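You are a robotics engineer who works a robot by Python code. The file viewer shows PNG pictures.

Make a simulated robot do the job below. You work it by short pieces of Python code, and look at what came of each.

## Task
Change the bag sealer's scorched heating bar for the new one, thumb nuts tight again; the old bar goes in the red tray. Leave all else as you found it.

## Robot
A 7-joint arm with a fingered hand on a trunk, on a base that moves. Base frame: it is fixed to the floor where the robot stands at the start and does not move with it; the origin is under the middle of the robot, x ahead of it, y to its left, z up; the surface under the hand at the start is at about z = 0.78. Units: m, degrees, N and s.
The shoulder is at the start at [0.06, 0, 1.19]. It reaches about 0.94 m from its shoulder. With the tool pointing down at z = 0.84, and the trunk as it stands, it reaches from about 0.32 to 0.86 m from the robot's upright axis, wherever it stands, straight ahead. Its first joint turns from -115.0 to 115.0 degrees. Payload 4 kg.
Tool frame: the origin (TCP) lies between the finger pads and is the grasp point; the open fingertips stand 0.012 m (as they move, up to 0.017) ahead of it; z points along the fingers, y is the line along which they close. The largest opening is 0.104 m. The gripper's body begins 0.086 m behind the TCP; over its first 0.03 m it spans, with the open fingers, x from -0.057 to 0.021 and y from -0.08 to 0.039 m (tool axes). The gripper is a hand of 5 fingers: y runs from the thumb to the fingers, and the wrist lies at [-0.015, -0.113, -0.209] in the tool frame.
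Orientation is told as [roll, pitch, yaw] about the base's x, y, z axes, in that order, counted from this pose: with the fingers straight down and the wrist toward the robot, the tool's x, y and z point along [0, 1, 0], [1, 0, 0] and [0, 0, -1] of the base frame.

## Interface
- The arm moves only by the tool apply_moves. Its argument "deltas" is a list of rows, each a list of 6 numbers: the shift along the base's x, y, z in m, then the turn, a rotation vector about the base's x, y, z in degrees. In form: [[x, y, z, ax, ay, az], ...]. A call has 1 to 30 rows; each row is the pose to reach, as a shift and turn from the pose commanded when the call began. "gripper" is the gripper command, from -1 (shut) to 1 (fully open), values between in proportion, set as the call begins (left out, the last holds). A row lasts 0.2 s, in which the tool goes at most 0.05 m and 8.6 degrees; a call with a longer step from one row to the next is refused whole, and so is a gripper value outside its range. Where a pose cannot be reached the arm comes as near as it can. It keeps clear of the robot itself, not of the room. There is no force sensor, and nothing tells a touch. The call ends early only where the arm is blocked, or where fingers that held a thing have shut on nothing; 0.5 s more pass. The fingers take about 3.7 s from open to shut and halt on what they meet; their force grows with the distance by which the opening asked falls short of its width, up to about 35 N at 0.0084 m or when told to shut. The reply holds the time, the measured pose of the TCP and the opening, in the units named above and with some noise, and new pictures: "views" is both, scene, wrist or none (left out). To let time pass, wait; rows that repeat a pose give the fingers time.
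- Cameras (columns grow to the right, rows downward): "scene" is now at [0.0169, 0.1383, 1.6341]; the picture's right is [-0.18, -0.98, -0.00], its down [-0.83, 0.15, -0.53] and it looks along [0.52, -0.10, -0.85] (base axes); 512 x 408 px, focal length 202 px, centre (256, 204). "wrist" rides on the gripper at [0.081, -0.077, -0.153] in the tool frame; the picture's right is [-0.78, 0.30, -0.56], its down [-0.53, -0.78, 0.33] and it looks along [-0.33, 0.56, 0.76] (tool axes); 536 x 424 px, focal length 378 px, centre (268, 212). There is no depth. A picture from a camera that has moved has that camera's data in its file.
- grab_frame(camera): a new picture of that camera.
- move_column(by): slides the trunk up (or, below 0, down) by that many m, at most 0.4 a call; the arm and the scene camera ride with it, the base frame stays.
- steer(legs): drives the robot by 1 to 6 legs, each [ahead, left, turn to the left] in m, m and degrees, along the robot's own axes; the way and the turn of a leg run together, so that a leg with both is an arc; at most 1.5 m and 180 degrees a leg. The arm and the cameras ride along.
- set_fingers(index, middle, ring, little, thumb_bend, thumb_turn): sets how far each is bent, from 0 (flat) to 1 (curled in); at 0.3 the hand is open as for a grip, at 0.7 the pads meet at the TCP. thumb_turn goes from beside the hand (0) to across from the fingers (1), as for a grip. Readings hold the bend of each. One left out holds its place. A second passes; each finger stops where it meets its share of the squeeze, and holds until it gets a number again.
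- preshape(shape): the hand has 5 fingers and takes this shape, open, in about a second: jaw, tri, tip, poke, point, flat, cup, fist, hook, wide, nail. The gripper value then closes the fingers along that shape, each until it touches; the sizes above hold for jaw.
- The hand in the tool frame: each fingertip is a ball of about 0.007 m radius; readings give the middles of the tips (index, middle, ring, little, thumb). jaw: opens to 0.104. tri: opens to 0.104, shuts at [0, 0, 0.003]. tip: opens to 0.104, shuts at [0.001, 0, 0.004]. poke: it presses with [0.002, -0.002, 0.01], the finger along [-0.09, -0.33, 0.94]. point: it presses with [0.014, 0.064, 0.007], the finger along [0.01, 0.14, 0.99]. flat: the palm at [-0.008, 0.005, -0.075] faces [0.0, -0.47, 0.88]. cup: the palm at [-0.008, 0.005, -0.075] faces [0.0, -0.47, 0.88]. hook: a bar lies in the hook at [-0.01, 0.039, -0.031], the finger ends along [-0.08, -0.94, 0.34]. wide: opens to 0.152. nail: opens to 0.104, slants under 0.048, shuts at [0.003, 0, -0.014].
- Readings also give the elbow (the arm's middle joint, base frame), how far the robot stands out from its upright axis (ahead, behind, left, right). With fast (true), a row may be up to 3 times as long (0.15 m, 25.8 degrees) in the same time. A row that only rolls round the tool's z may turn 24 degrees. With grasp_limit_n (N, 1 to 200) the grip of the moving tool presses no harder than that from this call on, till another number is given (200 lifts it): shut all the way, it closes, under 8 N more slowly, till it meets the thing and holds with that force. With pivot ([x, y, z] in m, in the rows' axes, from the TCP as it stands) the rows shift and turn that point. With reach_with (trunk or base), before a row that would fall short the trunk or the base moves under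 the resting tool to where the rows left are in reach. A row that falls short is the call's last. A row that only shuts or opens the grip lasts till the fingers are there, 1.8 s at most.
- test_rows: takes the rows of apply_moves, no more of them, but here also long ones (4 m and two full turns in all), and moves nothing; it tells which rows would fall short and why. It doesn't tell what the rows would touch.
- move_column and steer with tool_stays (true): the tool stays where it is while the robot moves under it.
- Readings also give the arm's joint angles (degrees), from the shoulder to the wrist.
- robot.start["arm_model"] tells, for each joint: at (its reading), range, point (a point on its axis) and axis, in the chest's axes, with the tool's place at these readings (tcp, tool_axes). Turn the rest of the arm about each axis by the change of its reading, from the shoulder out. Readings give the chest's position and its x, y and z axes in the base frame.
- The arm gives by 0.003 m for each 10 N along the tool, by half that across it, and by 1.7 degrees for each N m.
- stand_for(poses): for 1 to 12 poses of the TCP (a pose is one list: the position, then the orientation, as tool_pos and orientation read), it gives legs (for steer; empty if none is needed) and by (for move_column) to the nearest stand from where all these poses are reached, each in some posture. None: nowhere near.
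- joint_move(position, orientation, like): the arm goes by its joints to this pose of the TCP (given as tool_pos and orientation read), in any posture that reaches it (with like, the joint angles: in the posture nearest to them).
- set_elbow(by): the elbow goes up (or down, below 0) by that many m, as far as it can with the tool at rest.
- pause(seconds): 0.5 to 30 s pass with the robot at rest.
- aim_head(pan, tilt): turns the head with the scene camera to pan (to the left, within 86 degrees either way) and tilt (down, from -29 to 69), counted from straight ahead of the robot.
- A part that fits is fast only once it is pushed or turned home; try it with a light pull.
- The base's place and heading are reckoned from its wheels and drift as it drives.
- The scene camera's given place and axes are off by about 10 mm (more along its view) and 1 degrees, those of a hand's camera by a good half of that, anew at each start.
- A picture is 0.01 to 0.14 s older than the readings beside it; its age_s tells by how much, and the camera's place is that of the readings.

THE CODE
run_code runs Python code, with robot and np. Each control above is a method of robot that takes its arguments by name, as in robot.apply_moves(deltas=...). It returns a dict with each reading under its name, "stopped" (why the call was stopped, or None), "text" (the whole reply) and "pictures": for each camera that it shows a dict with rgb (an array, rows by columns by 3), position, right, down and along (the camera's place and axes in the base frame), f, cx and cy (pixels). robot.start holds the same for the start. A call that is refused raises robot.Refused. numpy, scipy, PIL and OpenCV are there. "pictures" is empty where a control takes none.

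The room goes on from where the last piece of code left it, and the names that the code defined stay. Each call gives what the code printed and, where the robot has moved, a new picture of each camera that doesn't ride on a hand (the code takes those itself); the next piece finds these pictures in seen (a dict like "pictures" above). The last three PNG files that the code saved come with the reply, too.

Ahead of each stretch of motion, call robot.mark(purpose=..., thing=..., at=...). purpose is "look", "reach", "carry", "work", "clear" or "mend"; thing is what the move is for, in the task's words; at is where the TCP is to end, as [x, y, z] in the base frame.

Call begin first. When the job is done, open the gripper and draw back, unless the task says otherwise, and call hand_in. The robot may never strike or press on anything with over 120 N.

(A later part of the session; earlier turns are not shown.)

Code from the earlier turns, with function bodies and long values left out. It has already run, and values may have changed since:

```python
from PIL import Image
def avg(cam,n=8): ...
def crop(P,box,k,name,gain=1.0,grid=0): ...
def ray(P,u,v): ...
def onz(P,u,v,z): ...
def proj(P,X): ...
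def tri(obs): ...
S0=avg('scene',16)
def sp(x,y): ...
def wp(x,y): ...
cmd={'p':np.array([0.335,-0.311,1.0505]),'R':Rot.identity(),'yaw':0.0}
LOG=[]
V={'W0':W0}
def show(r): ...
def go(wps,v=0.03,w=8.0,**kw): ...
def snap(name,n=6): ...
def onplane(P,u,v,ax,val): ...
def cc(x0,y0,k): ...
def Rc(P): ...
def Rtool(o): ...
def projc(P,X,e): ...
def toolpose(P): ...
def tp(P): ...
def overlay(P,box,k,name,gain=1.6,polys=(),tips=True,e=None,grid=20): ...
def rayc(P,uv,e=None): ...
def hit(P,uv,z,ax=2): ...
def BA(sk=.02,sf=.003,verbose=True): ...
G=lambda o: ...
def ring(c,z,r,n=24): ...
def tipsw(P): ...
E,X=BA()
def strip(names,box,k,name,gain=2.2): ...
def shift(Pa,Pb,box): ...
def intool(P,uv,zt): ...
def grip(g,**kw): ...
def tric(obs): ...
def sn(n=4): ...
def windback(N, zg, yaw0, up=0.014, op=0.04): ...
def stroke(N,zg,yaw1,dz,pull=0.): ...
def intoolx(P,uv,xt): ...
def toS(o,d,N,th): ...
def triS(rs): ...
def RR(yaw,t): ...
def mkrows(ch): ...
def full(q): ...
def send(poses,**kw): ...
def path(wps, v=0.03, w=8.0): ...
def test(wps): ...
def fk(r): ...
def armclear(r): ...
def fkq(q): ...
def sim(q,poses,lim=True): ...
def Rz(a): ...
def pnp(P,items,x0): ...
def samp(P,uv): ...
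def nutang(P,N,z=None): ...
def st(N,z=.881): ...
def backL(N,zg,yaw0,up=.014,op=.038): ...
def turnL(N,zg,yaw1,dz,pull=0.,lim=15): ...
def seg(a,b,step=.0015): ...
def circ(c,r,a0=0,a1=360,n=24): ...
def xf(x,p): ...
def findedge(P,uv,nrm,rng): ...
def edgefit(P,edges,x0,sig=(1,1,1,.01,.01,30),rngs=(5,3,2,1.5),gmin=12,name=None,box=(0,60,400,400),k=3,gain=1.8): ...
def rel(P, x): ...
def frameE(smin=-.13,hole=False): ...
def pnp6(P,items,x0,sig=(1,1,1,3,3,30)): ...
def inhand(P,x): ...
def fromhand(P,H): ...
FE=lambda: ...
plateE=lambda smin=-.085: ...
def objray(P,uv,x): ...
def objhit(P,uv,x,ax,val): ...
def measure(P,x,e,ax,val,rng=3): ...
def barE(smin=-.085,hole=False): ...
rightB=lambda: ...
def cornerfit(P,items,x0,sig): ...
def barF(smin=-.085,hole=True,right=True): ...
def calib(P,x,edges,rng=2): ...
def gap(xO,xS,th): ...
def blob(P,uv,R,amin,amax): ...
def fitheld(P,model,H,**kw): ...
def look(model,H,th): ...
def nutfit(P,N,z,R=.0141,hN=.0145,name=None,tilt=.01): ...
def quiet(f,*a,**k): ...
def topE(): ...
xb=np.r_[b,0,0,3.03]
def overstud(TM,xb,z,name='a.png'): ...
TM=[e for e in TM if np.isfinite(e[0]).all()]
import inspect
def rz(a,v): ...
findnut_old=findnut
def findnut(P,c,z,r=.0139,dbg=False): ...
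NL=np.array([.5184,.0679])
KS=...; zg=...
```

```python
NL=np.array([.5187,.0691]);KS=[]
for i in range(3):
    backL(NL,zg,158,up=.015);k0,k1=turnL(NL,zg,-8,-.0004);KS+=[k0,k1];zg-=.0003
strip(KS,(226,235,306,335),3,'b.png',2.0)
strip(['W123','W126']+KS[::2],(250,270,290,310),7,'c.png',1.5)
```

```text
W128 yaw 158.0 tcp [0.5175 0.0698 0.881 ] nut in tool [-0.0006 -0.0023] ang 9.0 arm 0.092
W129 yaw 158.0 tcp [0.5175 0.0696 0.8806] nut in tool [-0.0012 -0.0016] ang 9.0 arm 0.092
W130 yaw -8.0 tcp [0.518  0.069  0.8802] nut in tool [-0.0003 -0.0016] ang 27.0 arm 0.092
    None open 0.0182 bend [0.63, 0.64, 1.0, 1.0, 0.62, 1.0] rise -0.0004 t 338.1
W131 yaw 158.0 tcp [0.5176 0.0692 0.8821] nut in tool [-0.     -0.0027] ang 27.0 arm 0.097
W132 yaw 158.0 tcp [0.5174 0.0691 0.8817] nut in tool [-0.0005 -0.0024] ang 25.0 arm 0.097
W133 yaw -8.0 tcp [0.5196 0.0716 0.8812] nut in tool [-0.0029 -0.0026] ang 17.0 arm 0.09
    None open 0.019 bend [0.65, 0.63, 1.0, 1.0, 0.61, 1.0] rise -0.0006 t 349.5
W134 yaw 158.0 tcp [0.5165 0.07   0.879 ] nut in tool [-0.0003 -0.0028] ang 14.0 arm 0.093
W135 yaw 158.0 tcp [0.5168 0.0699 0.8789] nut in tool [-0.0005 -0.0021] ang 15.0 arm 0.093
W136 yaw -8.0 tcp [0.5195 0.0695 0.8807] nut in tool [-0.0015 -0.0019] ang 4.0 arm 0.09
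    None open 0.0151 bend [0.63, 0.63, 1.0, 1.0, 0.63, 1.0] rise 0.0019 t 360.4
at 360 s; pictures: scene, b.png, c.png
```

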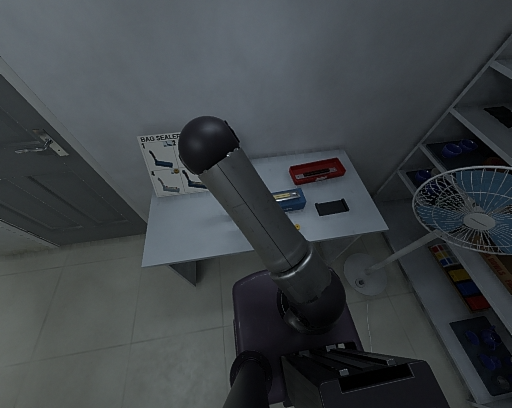

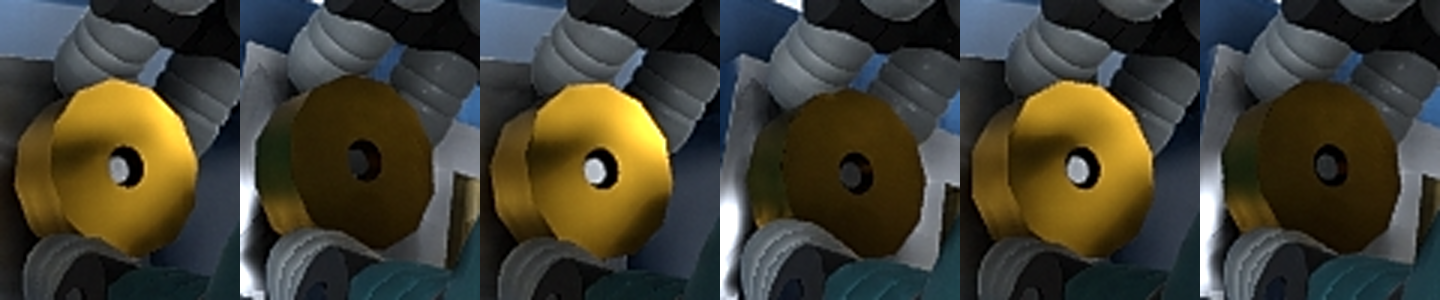

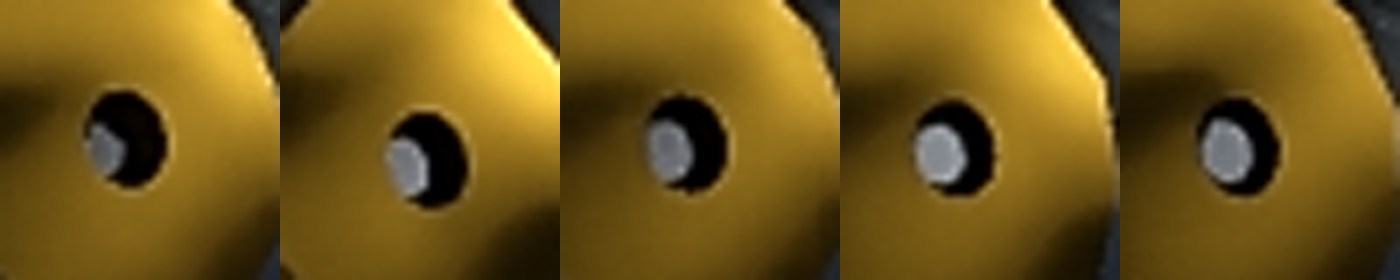

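```python
from scipy.optimize import least_squares
def depth(P,N=None,z=.881,rs=None,ret=False):
    N=toolpose(P)[0] if N is None else N
    uv=findnut(P,N,z);c=hit(P,uv,z)
    u0=projc(P,c,E);J=np.stack([(projc(P,c+1e-3*e,E)-u0) for e in np.eye(3)],1) # px per mm
    Ji=np.linalg.inv(J[:,:2])
    g=np.arange(-9,10);U=np.round(uv)+np.stack(np.meshgrid(g,g),-1).reshape(-1,2)
    U=U[np.linalg.norm((U-uv)@Ji.T,axis=1)<4.6]
    I=P['rgb'][U[:,1].astype(int),U[:,0].astype(int)].astype(float)
    sg=lambda x,s:1/(1+np.exp(-x/s))
    def f(x):
        a=(U-x[:2])@Ji.T;b=(U-x[:2]+J[:,2]*x[2])@Ji.T
        mb=sg(x[3]-np.linalg.norm(a,axis=1),.13);ms=sg((rs or x[4])-np.linalg.norm(b,axis=1),.13)
        B=np.stack([1-mb,(1-mb)*a[:,0],(1-mb)*a[:,1],mb*ms,mb*(1-ms)],1)
        return (B@np.linalg.lstsq(B,I,rcond=None)[0]-I).ravel()
    best=min((least_squares(f,[*uv,d0,3.2,2.1]) for d0 in (0,1.5,3)),key=lambda s:s.cost)
    return np.round(best.x,2),round(float(np.sqrt(np.mean(best.fun**2))),1)
for k in ['W4','W5','W123','W126','W129','W132','W135','W130','W133','W136']: print(k,depth(V[k]),depth(V[k],rs=2.1))
for k in ['W33','W35']: print(k,depth(V[k],(.518,.068)),depth(V[k],(.518,.068),rs=2.1))
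Image.fromarray(np.hstack([crop(V[k],(int(u)-20,int(v)-20,int(u)+20,int(v)+20),7,None,2) for k,(u,v) in [('W4',(256,290)),('W5',(266,284)),('W33',(231,280)),('W35',(247,293)),('W136',(269,291))]])).save('c.png')
```

```text
code103:11: RuntimeWarning: overflow encountered in exp
  sg=lambda x,s:1/(1+np.exp(-x/s))
W4 (array([256.75, 289.62,   0.16,   3.2 ,   2.09]), 3.8) (array([256.75, 289.62,   0.16,   3.2 ,   2.1 ]), 3.8)
W5 (array([267.19, 284.32,   0.27,   3.16,   2.1 ]), 4.2) (array([267.19, 284.32,   0.27,   3.16,   2.1 ]), 4.2)
W123 (array([267.61, 289.45,   3.12,   3.33,   1.8 ]), 8.1) (array([267.6 , 289.42,   3.6 ,   3.34,   2.1 ]), 8.5)
W126 (array([270.66, 292.49,   2.94,   3.34,   2.11]), 7.3) (array([270.66, 292.49,   2.93,   3.34,   2.1 ]), 7.3)
W129 (array([267.66, 290.12,   2.47,   3.31,   2.09]), 6.0) (array([267.65, 290.12,   2.49,   3.31,   2.1 ]), 6.0)
W132 (array([265.96, 290.84,   1.93,   3.31,   2.1 ]), 7.3) (array([265.95, 290.84,   1.93,   3.31,   2.1 ]), 7.3)
W135 (array([266.46, 290.6 ,   1.51,   3.29,   2.12]), 6.7) (array([266.47, 290.6 ,   1.5 ,   3.29,   2.1 ]), 6.7)
W130 (array([266.98, 287.93,   2.27,   3.34,   2.2 ]), 2.3) (array([267.01, 287.9 ,   2.16,   3.33,   2.1 ]), 2.3)
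W133 (array([270.94, 292.31,   1.63,   3.33,   2.05]), 2.6) (array([270.93, 292.31,   1.64,   3.33,   2.1 ]), 2.6)
W136 (array([269.16, 289.75,   1.15,   3.36,   2.03]), 2.4) (array([269.16, 289.77,   1.14,   3.35,   2.1 ]), 2.5)
W33 (array([230.81, 277.91,   0.11,   3.19,   2.09]), 4.7) (array([230.81, 277.91,   0.11,   3.18,   2.1 ]), 4.7)
W35 (array([247.68, 292.98,   0.08,   3.2 ,   2.07]), 4.4) (array([247.69, 292.98,   0.09,   3.19,   2.1 ]), 4.5)
at 360 s; pictures: c.png
```

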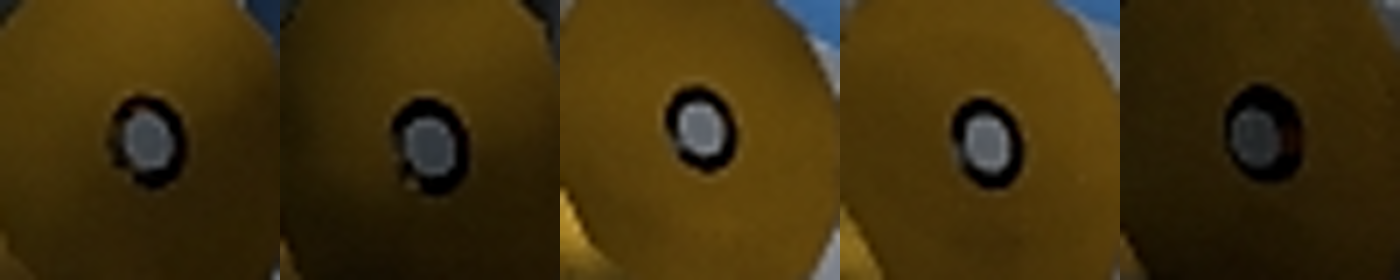

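```python
import warnings;warnings.filterwarnings('ignore')
zg=.8812
backL(NL,zg,158,up=.015);k0,k1=turnL(NL,zg,-8,-.0003)
print(depth(V[k0],rs=2.1),depth(V[k1],rs=2.1))
k=backL(NL,zg,158,up=.015);print(depth(V[k],rs=2.1))
strip([k0,k1,k],(216,230,316,340),4,'b.png',2.0)
```

```text
W137 yaw 158.0 tcp [0.5166 0.0692 0.8792] nut in tool [-0.0013 -0.0028] ang 9.0 arm 0.098
W138 yaw 158.0 tcp [0.5172 0.0688 0.8788] nut in tool [-0.002  -0.0015] ang 5.0 arm 0.097
W139 yaw -8.0 tcp [0.5199 0.0731 0.8796] nut in tool [-0.0054 -0.0018] ang 2.0 arm 0.087
    None open 0.0169 bend [0.66, 0.62, 1.0, 1.0, 0.62, 1.0] rise 0.0008 t 371.4
Traceback (most recent call last):
  File "code104", line 4, in <module>
    backL(NL,zg,158,up=.015);k0,k1=turnL(NL,zg,-8,-.0003)
                                   ~~~~~^^^^^^^^^^^^^^^^^
  File "code42", line 15, in turnL
    assert np.linalg.norm(t[:2])<.0045 and not r['stopped']
           ^^^^^^^^^^^^^^^^^^^^^^^^^^^^^^^^^^^^^^^^^^^^^^^^
AssertionError
at 371 s; pictures: scene
```

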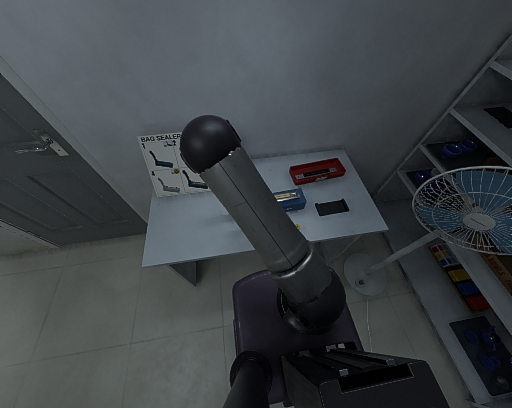

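```python
for k in ['W137','W138','W139']: print(depth(V[k],rs=2.1),V[k]['read']['fingertips'] if 'fingertips' in V[k]['read'] else '', V[k]['read']['tool_pos'],V[k]['read']['orientation'],V[k]['read']['elbow'])
strip(['W137','W138','W139'],(206,220,326,350),4,'b.png',2.0)
Image.fromarray(np.hstack([crop(V[k],(0,0,536,424),1,None,1.5) for k in ['W136','W139']])).save('a.png')
show(V['W139']['read'])
```

```text
(array([268.2 , 291.66,   1.11,   3.27,   2.1 ]), 7.5) [[0.0092, 0.0263, 0.0041], [-0.0087, 0.0254, 0.0047], [-0.0249, -0.0073, -0.0556], [-0.0359, -0.0083, -0.0621], [-0.0015, -0.0278, 0.0029]] [0.5184, 0.0699, 0.881] [-0.1, -0.1, 157.9] [0.3698, 0.0895, 1.3226]
(array([269.12, 290.58,   1.1 ,   3.29,   2.1 ]), 7.0) [[0.0086, 0.0147, 0.0047], [-0.009, 0.015, 0.0034], [-0.0252, -0.0073, -0.0611], [-0.0357, -0.0084, -0.0667], [-0.001, -0.0195, 0.003]] [0.5185, 0.0687, 0.8792] [-0.1, -0.1, 157.9] [0.3726, 0.089, 1.3225]
(array([275.6 , 293.46,   0.77,   3.29,   2.1 ]), 2.5) [[0.0085, 0.0123, 0.0038], [-0.0088, 0.0168, 0.0042], [-0.0253, -0.0052, -0.065], [-0.0374, -0.0046, -0.0702], [0.0, -0.0177, 0.0026]] [0.5206, 0.0737, 0.8797] [0.1, -0.2, -8.1] [0.2847, 0.161, 1.405]
stopped: None | t 371.4 pos [0.5206, 0.0737, 0.8797] ori [0.1, -0.2, -8.1] open 0.0169 bend [0.66, 0.62, 1.0, 1.0, 0.62, 1.0]
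  tips [[0.0085, 0.0123, 0.0038], [-0.0088, 0.0168, 0.0042], [-0.0253, -0.0052, -0.065], [-0.0374, -0.0046, -0.0702], [0.0, -0.0177, 0.0026]] 
  q [-36.2, 52.1, -27.5, 117.3, -7.4, -19.1, 40.6] elbow [0.2847, 0.161, 1.405] cmd [0.5187 0.0691 0.8809] -8.0
at 371 s; pictures: b.png, a.png
```

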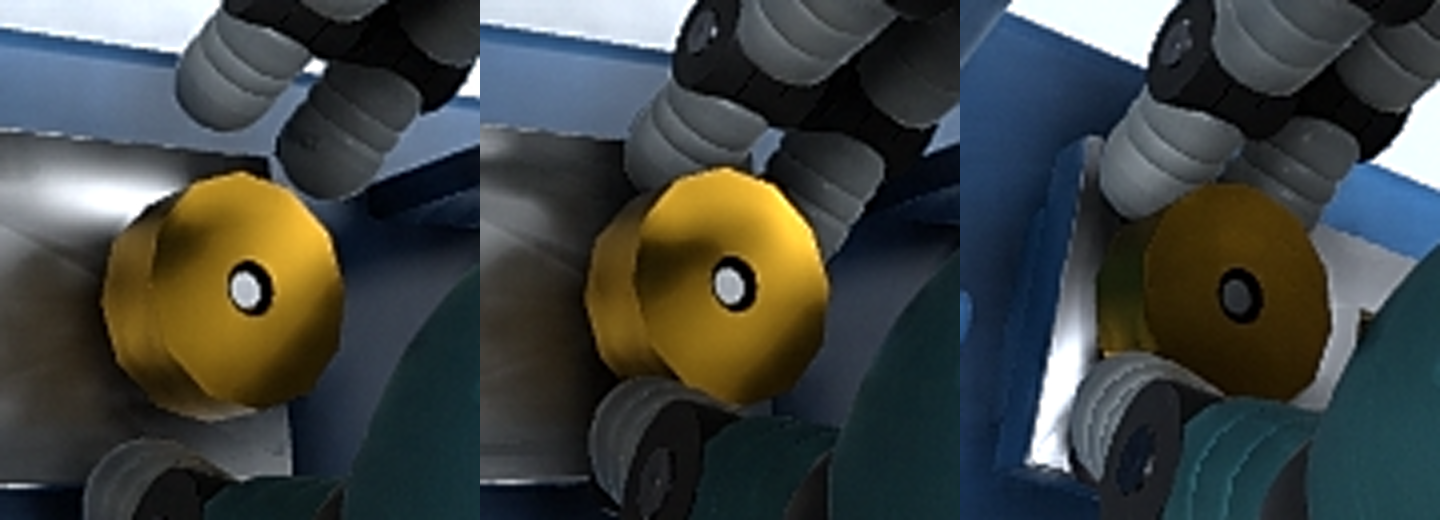

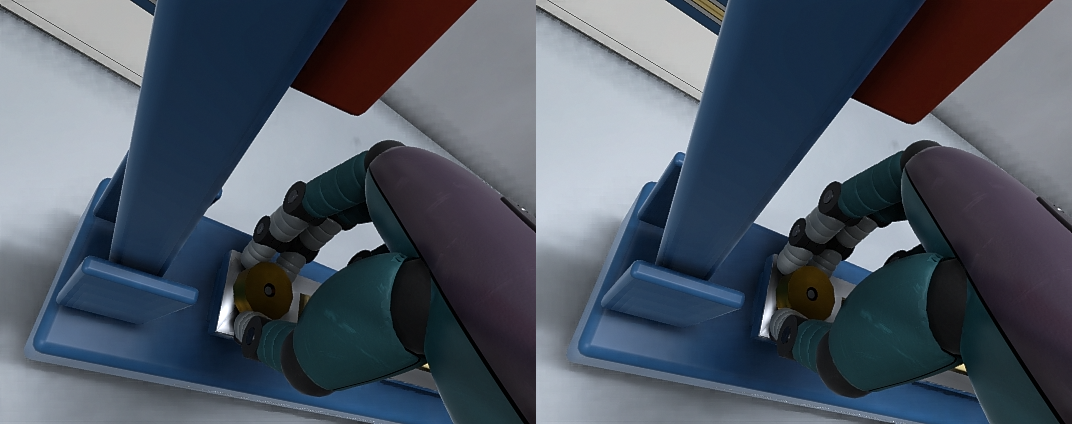

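```python
def nut3(k):
    P=V[k];p,R=toolpose(P);xn=quiet(nutfit,P,p,p[2]+.001,hN=.011);return R.T@(xn[:3]-p),xn
def centre(k,want=(.0003,-.002)):
    P=V[k];p,R=toolpose(P);t,xn=nut3(k);d=R@np.r_[t[:2]-want,0];print('  nut3',np.round(t*1e3,1),'shift',np.round(d*1e3,1));return d[:2]
def close(d,lim,dz=0):
    q=(cmd['p'][0]+d[0],cmd['p'][1]+d[1],cmd['p'][2]+dz,cmd['yaw'])
    r=send([q]*5,gripper=-1,grasp_limit_n=lim);k0,t=st(cmd['p'][:2],.881);print('  grip',r['opening'],np.round(nut3(k0)[0]*1e3,1));return k0
for k in ['W128','W129','W130','W131','W132','W133','W134','W135','W136','W137','W138','W139']: print(k,np.round(nut3(k)[0]*1e3,1))
zg=.8812
k=backL(NL,zg,158,up=.015);print(depth(V[k],rs=2.1));d=centre(k)
```

```text
W128 [-0.  -3.1 -3.1]
W129 [-0.2 -3.1 -3.7]
W130 [-0.2 -1.7 -2.4]
W131 [-0.3 -2.9 -1.7]
W132 [-0.5 -2.9 -1.9]
W133 [-3.7 -2.  -1.1]
W134 [ 0.5 -4.1 -3.8]
W135 [ 0.2 -3.6 -3.7]
W136 [-1.7 -1.7 -2.2]
W137 [-1.3 -3.2 -2.8]
W138 [-1.2 -2.8 -3.5]
W139 [-5.5 -2.  -2.6]
W140 yaw 158.0 tcp [0.5183 0.0692 0.8804] nut in tool [-0.0001 -0.0024] ang 4.0 arm 0.098
(array([266.33, 290.  ,   0.66,   3.21,   2.1 ]), 7.5)
  nut3 [-1.  -2.1 -1. ] shift [ 0.6  1.2 -0. ]
at 376 s; pictures: scene
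```

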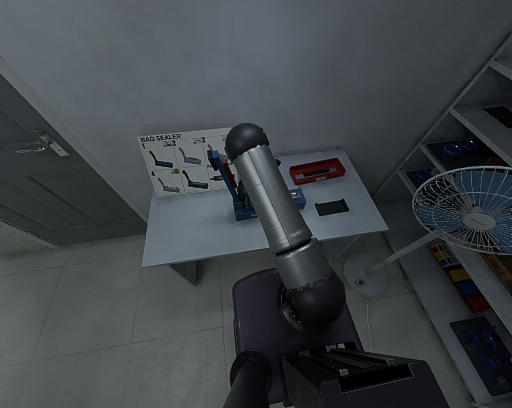

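```python
k0=close(d,15,dz=-.0003)
r=go([(.5186,.0686,.8808,-8)],w=8.5);k1,t=st(NL);print(np.round(nut3(k1)[0]*1e3,1),depth(V[k1],rs=2.1))
strip([k0,k1],(216,230,316,340),4,'b.png',2.0)
```

```text
W141 yaw 158.0 tcp [0.5187 0.0705 0.8789] nut in tool [ 0.0011 -0.0018] ang 2.0 arm 0.097
  grip 0.0183 [ 1.3 -2.4 -2. ]
stopped: None | t 382.4 pos [0.5185, 0.0666, 0.8804] ori [0.2, 0.1, -8.3] open 0.0177 bend [0.62, 0.65, 1.0, 1.0, 0.62, 1.0]
  tips [[0.0076, 0.018, 0.0051], [-0.0091, 0.0143, 0.0037], [-0.0249, -0.0036, -0.0657], [-0.0368, -0.006, -0.0698], [0.0008, -0.0167, 0.0028]] 
  q [-35.9, 52.1, -28.3, 117.7, -10.4, -19.6, 43.2] elbow [0.2852, 0.1612, 1.4089] cmd [0.5186 0.0686 0.8808] -8.0
W142 yaw -8.0 tcp [0.5175 0.0657 0.8794] nut in tool [ 0.0019 -0.0016] ang 19.0 arm 0.094
[ 1.4 -1.2 -1.4] (array([263.53, 285.68,   0.48,   3.26,   2.1 ]), 3.4)
at 382 s; pictures: scene, b.png
```

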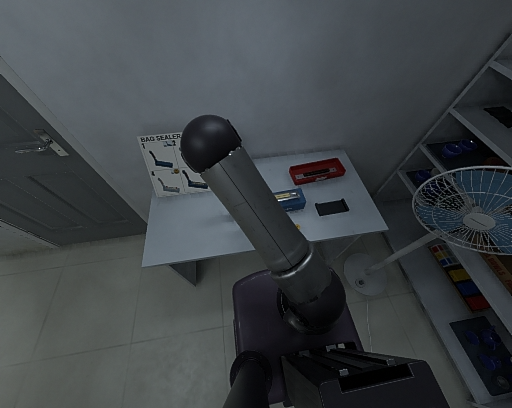

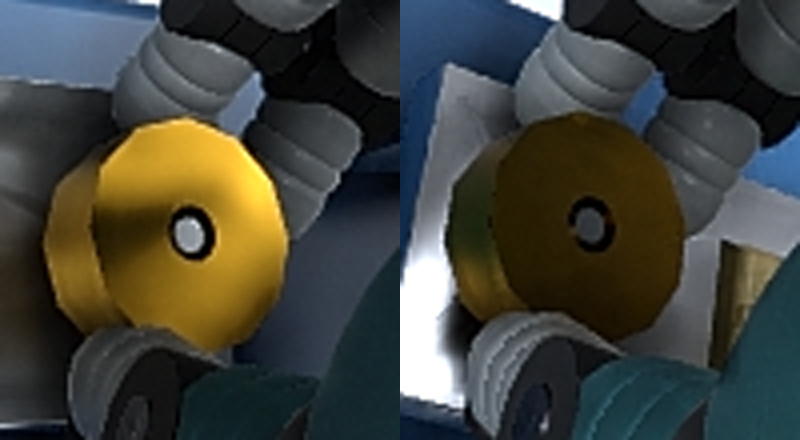

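```python
NL=np.array([.5189,.0695]);zg=.8808
k=backL(NL,zg,158,up=.015);print(depth(V[k],rs=2.1));d=centre(k)
print(quiet(edgefit,V[k],TM,xb,sig=(1,1,1,.01,.01,1),rngs=(5,3,2,1.5),gmin=6))
strip([k],(216,230,316,340),6,'b.png',1.6)
```

```text
W143 yaw 158.0 tcp [0.5171 0.0713 0.8803] nut in tool [ 0.0009 -0.0028] ang 19.0 arm 0.095
(array([264.16, 289.61,   0.27,   3.25,   2.1 ]), 7.1)
  nut3 [ 0.7 -2.9 -1.9] shift [ 0.7 -0.7 -0. ]
[ 0.5191  0.069   0.8668 -0.0001 -0.0016  3.0247]
at 387 s; pictures: scene, b.png
```

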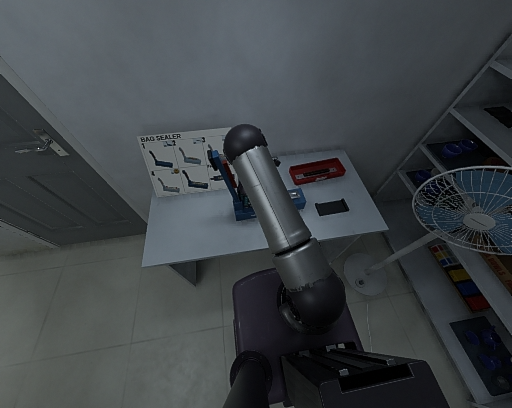

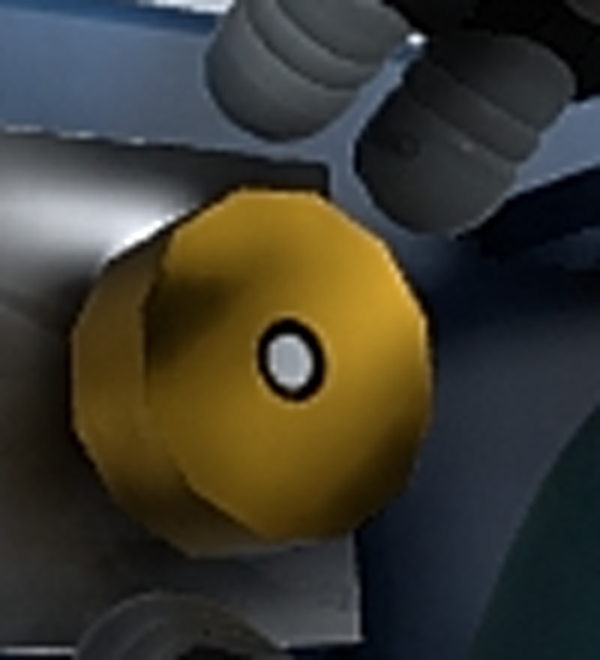

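```python
k0=close(d*.7,25)
r=go([(.5192,.0689,.8807,88)],w=7);k1,t=st(NL);print(np.round(nut3(k1)[0]*1e3,1),nut3(k0)[1][5],nut3(k1)[1][5],depth(V[k1],rs=2.1),tp(V[k1]))
strip([k0,k1],(196,210,336,360),4,'b.png',2.0)
```

```text
W144 yaw 158.0 tcp [0.5192 0.071  0.8785] nut in tool [ 0.0004 -0.0009] ang 19.0 arm 0.095
  grip 0.0161 [ 1.  -1.8 -3.4]
stopped: None | t 392.0 pos [0.5193, 0.0693, 0.8794] ori [-0.8, 0.1, 89.0] open 0.0152 bend [0.63, 0.65, 1.0, 1.0, 0.62, 1.0]
  tips [[0.0074, 0.0162, 0.0036], [-0.0088, 0.0154, 0.0036], [-0.0257, -0.0054, -0.0655], [-0.0374, -0.0054, -0.0715], [-0.0027, -0.017, 0.003]] 
  q [-11.2, 58.3, -22.8, 93.3, -108.2, -61.0, 34.2] elbow [0.3508, 0.0574, 1.3743] cmd [0.5192 0.0689 0.8807] 88.0
W145 yaw 88.0 tcp [0.5179 0.0681 0.8787] nut in tool [-0.0007 -0.0011] ang 8.0 arm 0.13
[-0.4 -1.7 -2.8] 18.705978376166343 8.217505155373471 (array([267.71, 288.08,   0.2 ,   3.26,   2.1 ]), 2.9) (array([0.5179, 0.0681, 0.8787]), array([-0.8211,  0.0967, 89.0235]))
at 392 s; pictures: scene, b.png
```

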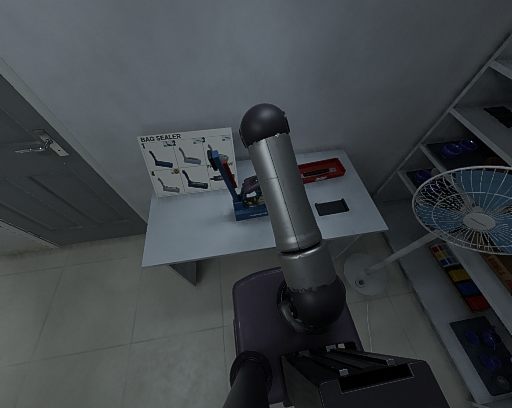

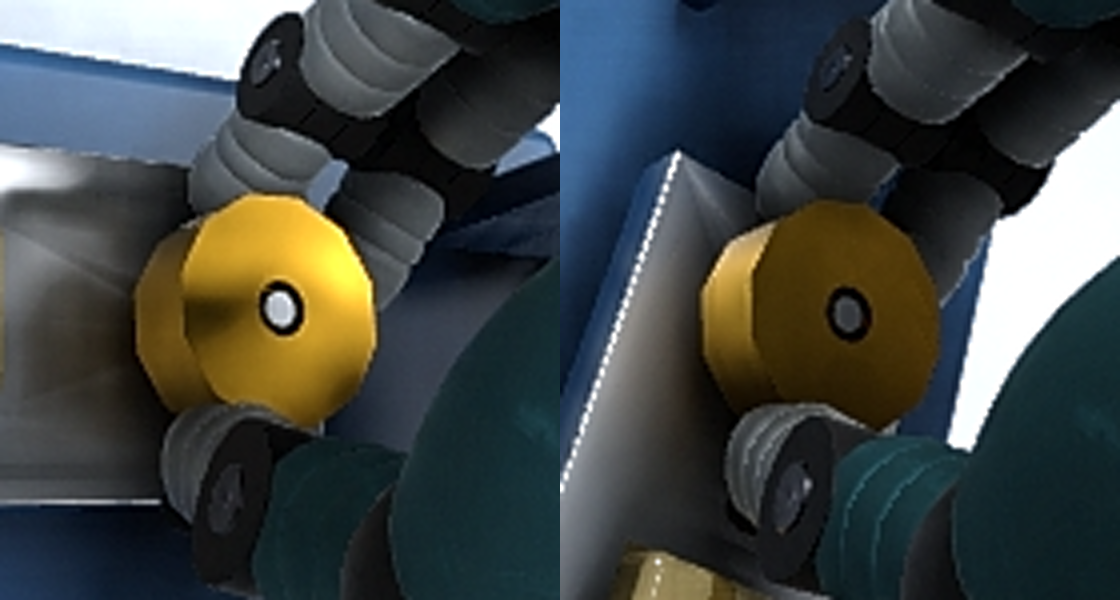

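```python
r=go([(.5191,.0689,.8812,75)],w=4.5);k2,t=st(NL);print(np.round(nut3(k2)[0]*1e3,1),nut3(k2)[1][5],depth(V[k2],rs=2.1),tp(V[k2]))
strip([k1,k2],(196,210,336,360),4,'b.png',2.0)
Image.fromarray(np.hstack([crop(V[k],(0,0,536,424),1,None,1.5) for k in [k1,k2]])).save('a.png')
```

```text
stopped: None | t 393.1 pos [0.5201, 0.0677, 0.8795] ori [-1.0, -1.3, 76.1] open 0.014 bend [0.62, 0.65, 1.0, 1.0, 0.63, 1.0]
  tips [[0.0077, 0.017, 0.0056], [-0.0094, 0.0135, 0.0037], [-0.0257, -0.0054, -0.0655], [-0.0374, -0.0054, -0.0715], [0.0023, -0.0168, 0.0032]] 
  q [-10.3, 56.3, -21.6, 98.8, -98.8, -55.4, 35.6] elbow [0.3458, 0.0503, 1.3835] cmd [0.5191 0.0689 0.8812] 75.0
W146 yaw 75.0 tcp [0.5204 0.0698 0.8788] nut in tool [ 0.0012 -0.001 ] ang 24.0 arm 0.132
[ 1.  -1.1 -1.9] 22.792824970350146 (array([264.83, 285.68,   0.09,   3.25,   2.1 ]), 4.2) (array([0.5204, 0.0698, 0.8788]), array([-0.9916, -1.1949, 76.1407]))
at 393 s; pictures: scene, b.png, a.png
```

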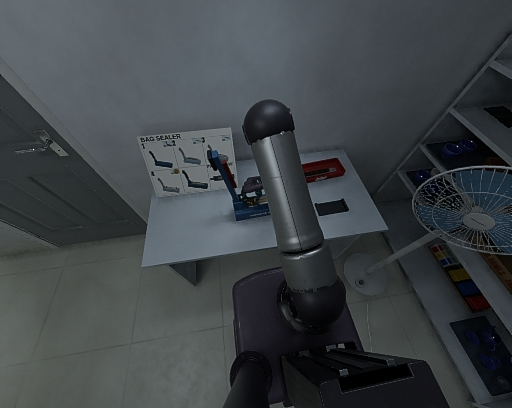

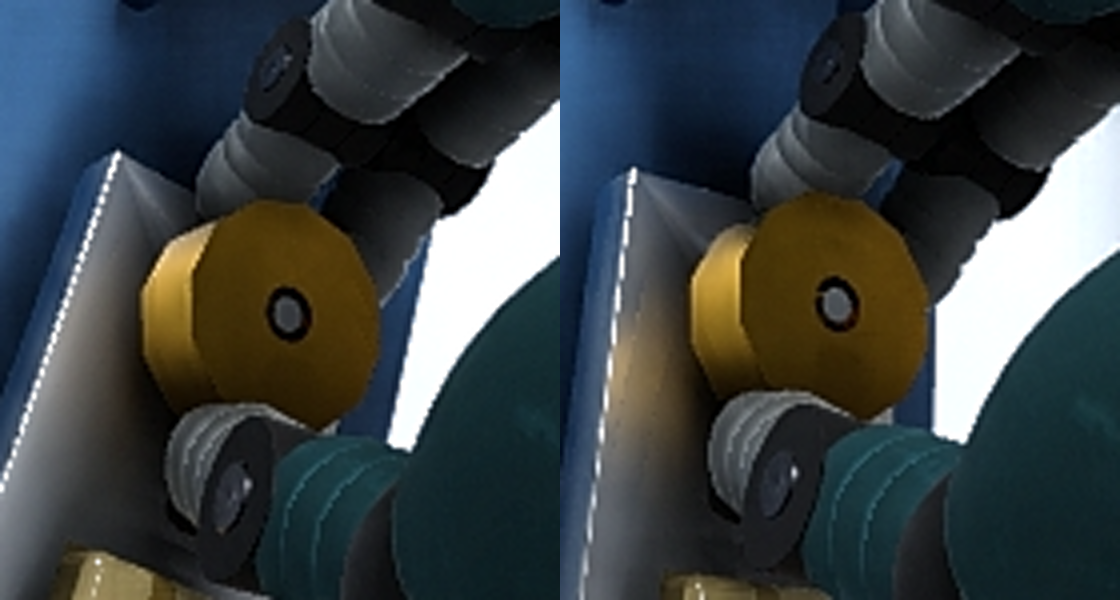

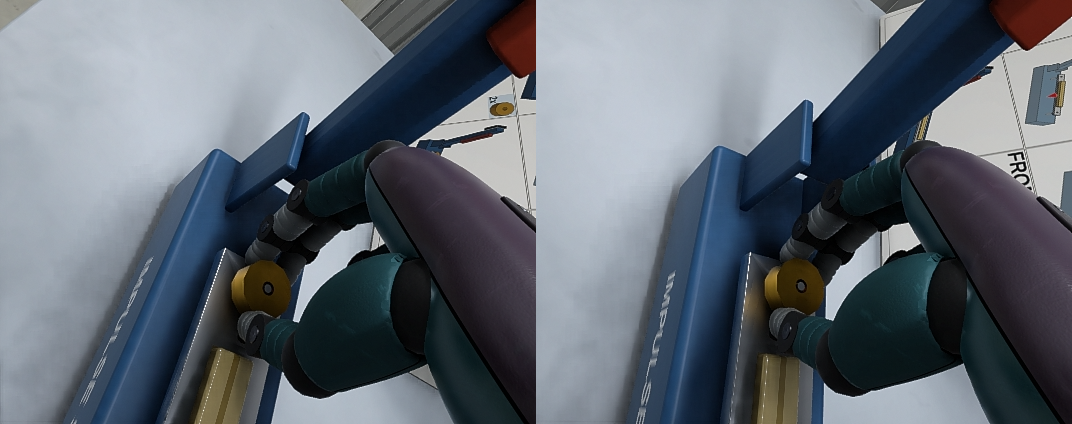

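```python
for p_,y_,r_ in LOG:
    if abs(p_[1]-.068)<.01 and p_[2]<.886 and 10<y_<150: print(np.round(p_,4),y_,r_['time'],r_['tool_pos'],r_['orientation'],r_['opening'])
S3=avg('scene',12)
Image.fromarray(np.vstack([crop(S,(190,130,350,235),7,None,1.6) for S in (S0,S3)])).save('a.png')
Image.fromarray(crop(V[k2],(130,80,400,424),4,None,2)).save('b.png')
for k in [k0,k1,k2]:
    print(k,quiet(edgefit,V[k],TM,xb,sig=(1,1,1,.01,.01,3),rngs=(5,3,2,1.5),gmin=6,name='c.png',box=(60,200,340,424),k=4))
```

```text
[0.5168 0.0683 0.88  ] 45.0 107.2 [0.513, 0.074, 0.8786] [-2.5, -6.7, 45.1] 0.0179
[0.5172 0.0686 0.8782] 30.0 115.5 [0.5215, 0.064, 0.8794] [-0.5, 0.0, 29.1] 0.0191
[0.5174 0.0679 0.8795] 18.0 118.1 [0.5167, 0.0674, 0.8811] [-2.0, -6.9, 17.9] 0.0363
[0.5174 0.0679 0.8795] 18.0 119.6 [0.5166, 0.0673, 0.8804] [-2.0, -6.8, 17.9] 0.0207
[0.5174 0.0679 0.8795] 58.0 121.6 [0.5123, 0.0706, 0.8807] [-1.5, -6.8, 57.5] 0.0216
[0.5174 0.0679 0.8812] 54.0 123.0 [0.5174, 0.068, 0.8807] [-0.2, 0.1, 53.9] 0.0303
[0.5174 0.0679 0.8812] 54.0 124.4 [0.5174, 0.0679, 0.8804] [-0.1, 0.0, 53.9] 0.0212
[0.5174 0.0679 0.8814] 105.0 126.2 [0.5176, 0.0684, 0.8806] [0.0, 0.1, 104.9] 0.0204
[0.384  0.064  0.7905] 30.0 220.0 [0.383, 0.0642, 0.792] [0.1, 0.4, 30.2] 0.0178
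[0.384 0.064 0.825] 28.0 222.1 [0.3834, 0.0655, 0.8241] [-0.2, 0.2, 28.0] 0.0643
[0.3829 0.065  0.812 ] 80.0 289.4 [0.3824, 0.0646, 0.814] [-0.1, 0.2, 80.0] 0.0405
[0.3861 0.0654 0.793 ] 80.0 290.6 [0.3872, 0.0669, 0.7929] [-0.1, 0.2, 80.0] 0.0405
[0.3861 0.0654 0.793 ] 80.0 292.5 [0.387, 0.0668, 0.7926] [-0.1, 0.2, 80.0] 0.0184
[0.5192 0.0689 0.8807] 88.0 392.0 [0.5193, 0.0693, 0.8794] [-0.8, 0.1, 89.0] 0.0152
[0.5191 0.0689 0.8812] 75.0 393.1 [0.5201, 0.0677, 0.8795] [-1.0, -1.3, 76.1] 0.014
W144 [ 0.5202  0.069   0.8665 -0.0001 -0.0014  2.8961]
W145 [ 0.5212  0.0693  0.8559 -0.0001 -0.0004  4.7071]
W146 [0.5227 0.0698 0.8629 0.0001 0.0003 2.9115]
at 393 s; pictures: a.png, b.png, c.png
```

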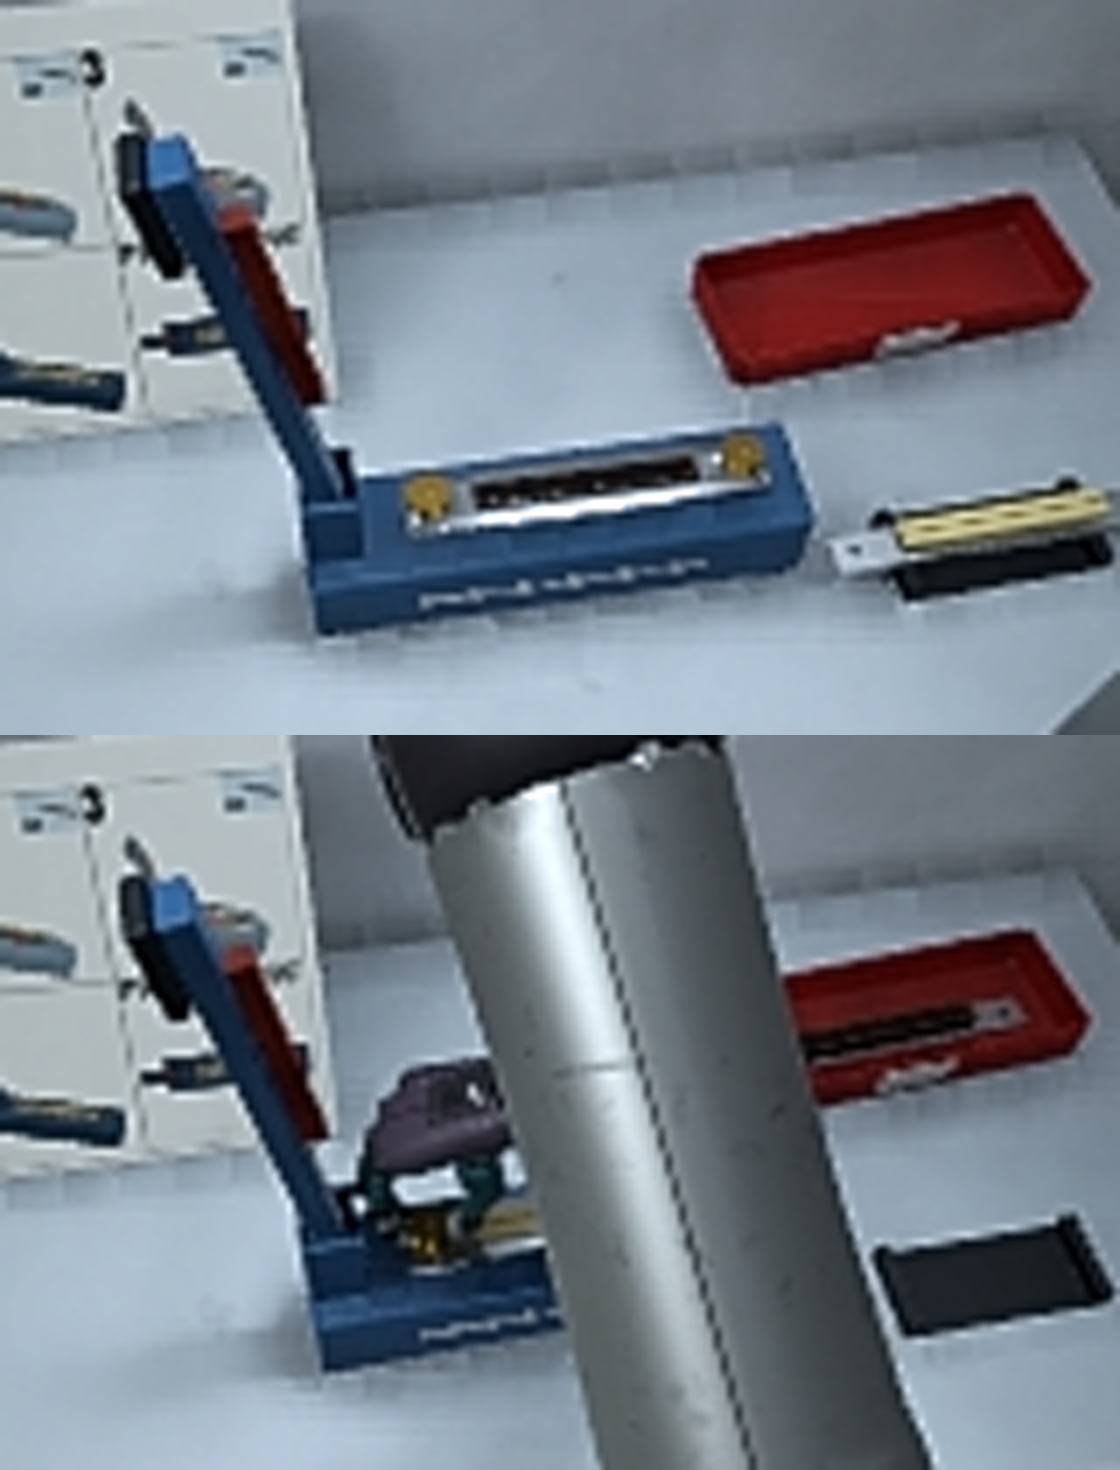

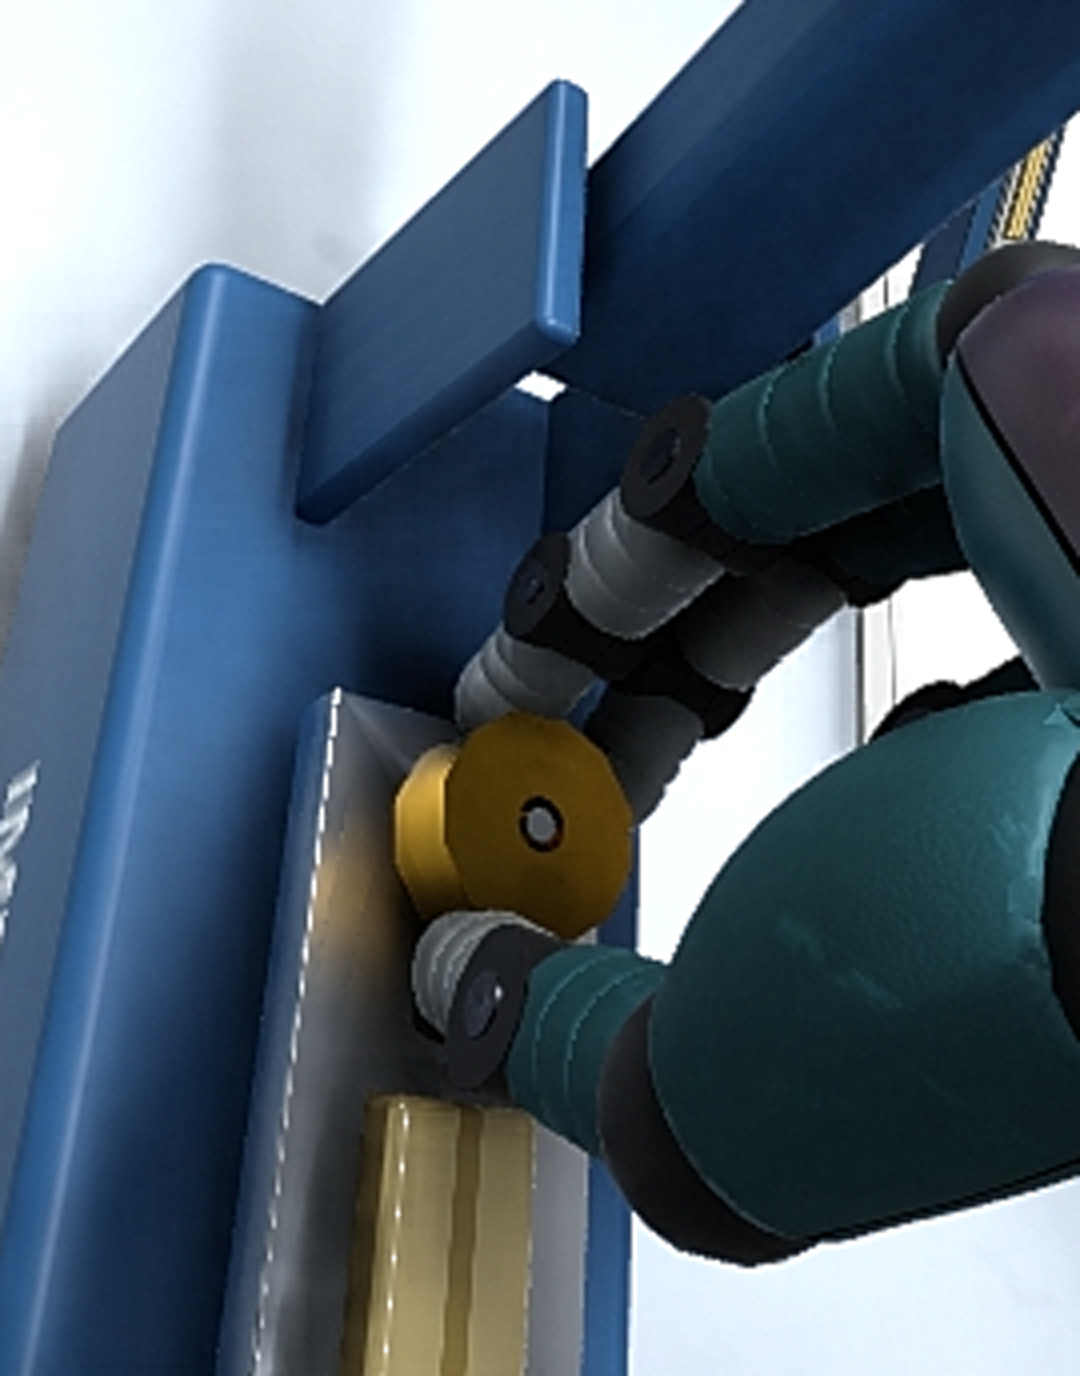

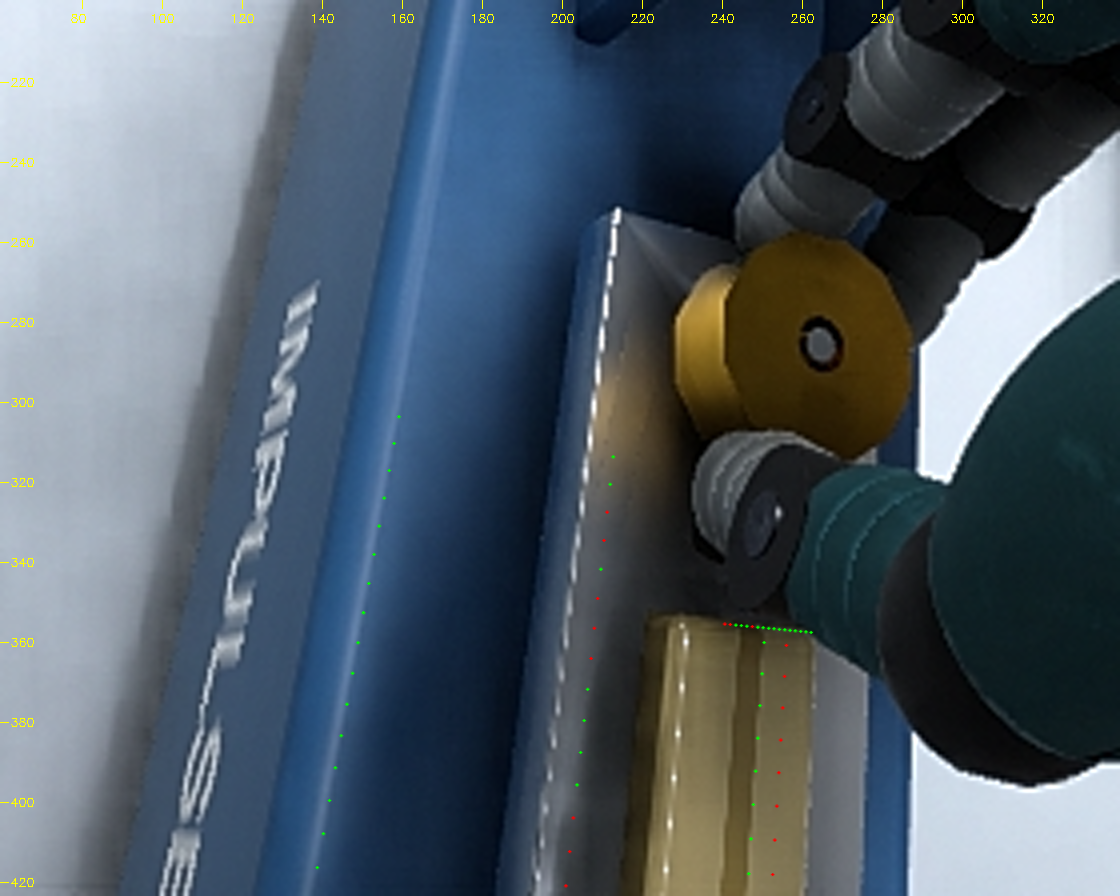

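```python
r=go([(.5190,.0688,.8818,50)],w=5);k3,t=st(NL);print(np.round(nut3(k3)[0]*1e3,1),nut3(k3)[1][5],depth(V[k3],rs=2.1),tp(V[k3]))
strip([k2,k3],(196,210,336,360),4,'b.png',2.0)
S4=avg('scene',12)
Image.fromarray(np.vstack([crop(S,(190,130,350,235),6,None,1.6) for S in (S3,S4)])).save('a.png')
Image.fromarray(crop(V[k3],(0,0,536,424),2,None,1.5)).save('c.png')
```

```text
stopped: None | t 394.7 pos [0.5204, 0.0677, 0.8803] ori [0.0, 0.0, 49.7] open 0.015 bend [0.62, 0.66, 1.0, 1.0, 0.62, 1.0]
  tips [[0.0093, 0.0166, 0.004], [-0.0086, 0.013, 0.0027], [-0.0257, -0.0054, -0.0655], [-0.0374, -0.0054, -0.0715], [0.0004, -0.017, 0.0024]] 
  q [-12.3, 52.3, -19.9, 108.4, -78.5, -42.1, 40.2] elbow [0.3302, 0.0594, 1.406] cmd [0.519  0.0688 0.8818] 50.0
W147 yaw 50.0 tcp [0.521  0.0677 0.8775] nut in tool [ 0.0022 -0.002 ] ang 26.0 arm 0.125
[ 1.6 -1.6 -1.7] 25.011988730874258 (array([263.13, 286.3 ,   0.17,   3.15,   2.1 ]), 4.9) (array([0.521 , 0.0677, 0.8775]), array([ 0.0359,  0.0532, 49.7324]))
at 395 s; pictures: scene, b.png, a.png, c.png
```

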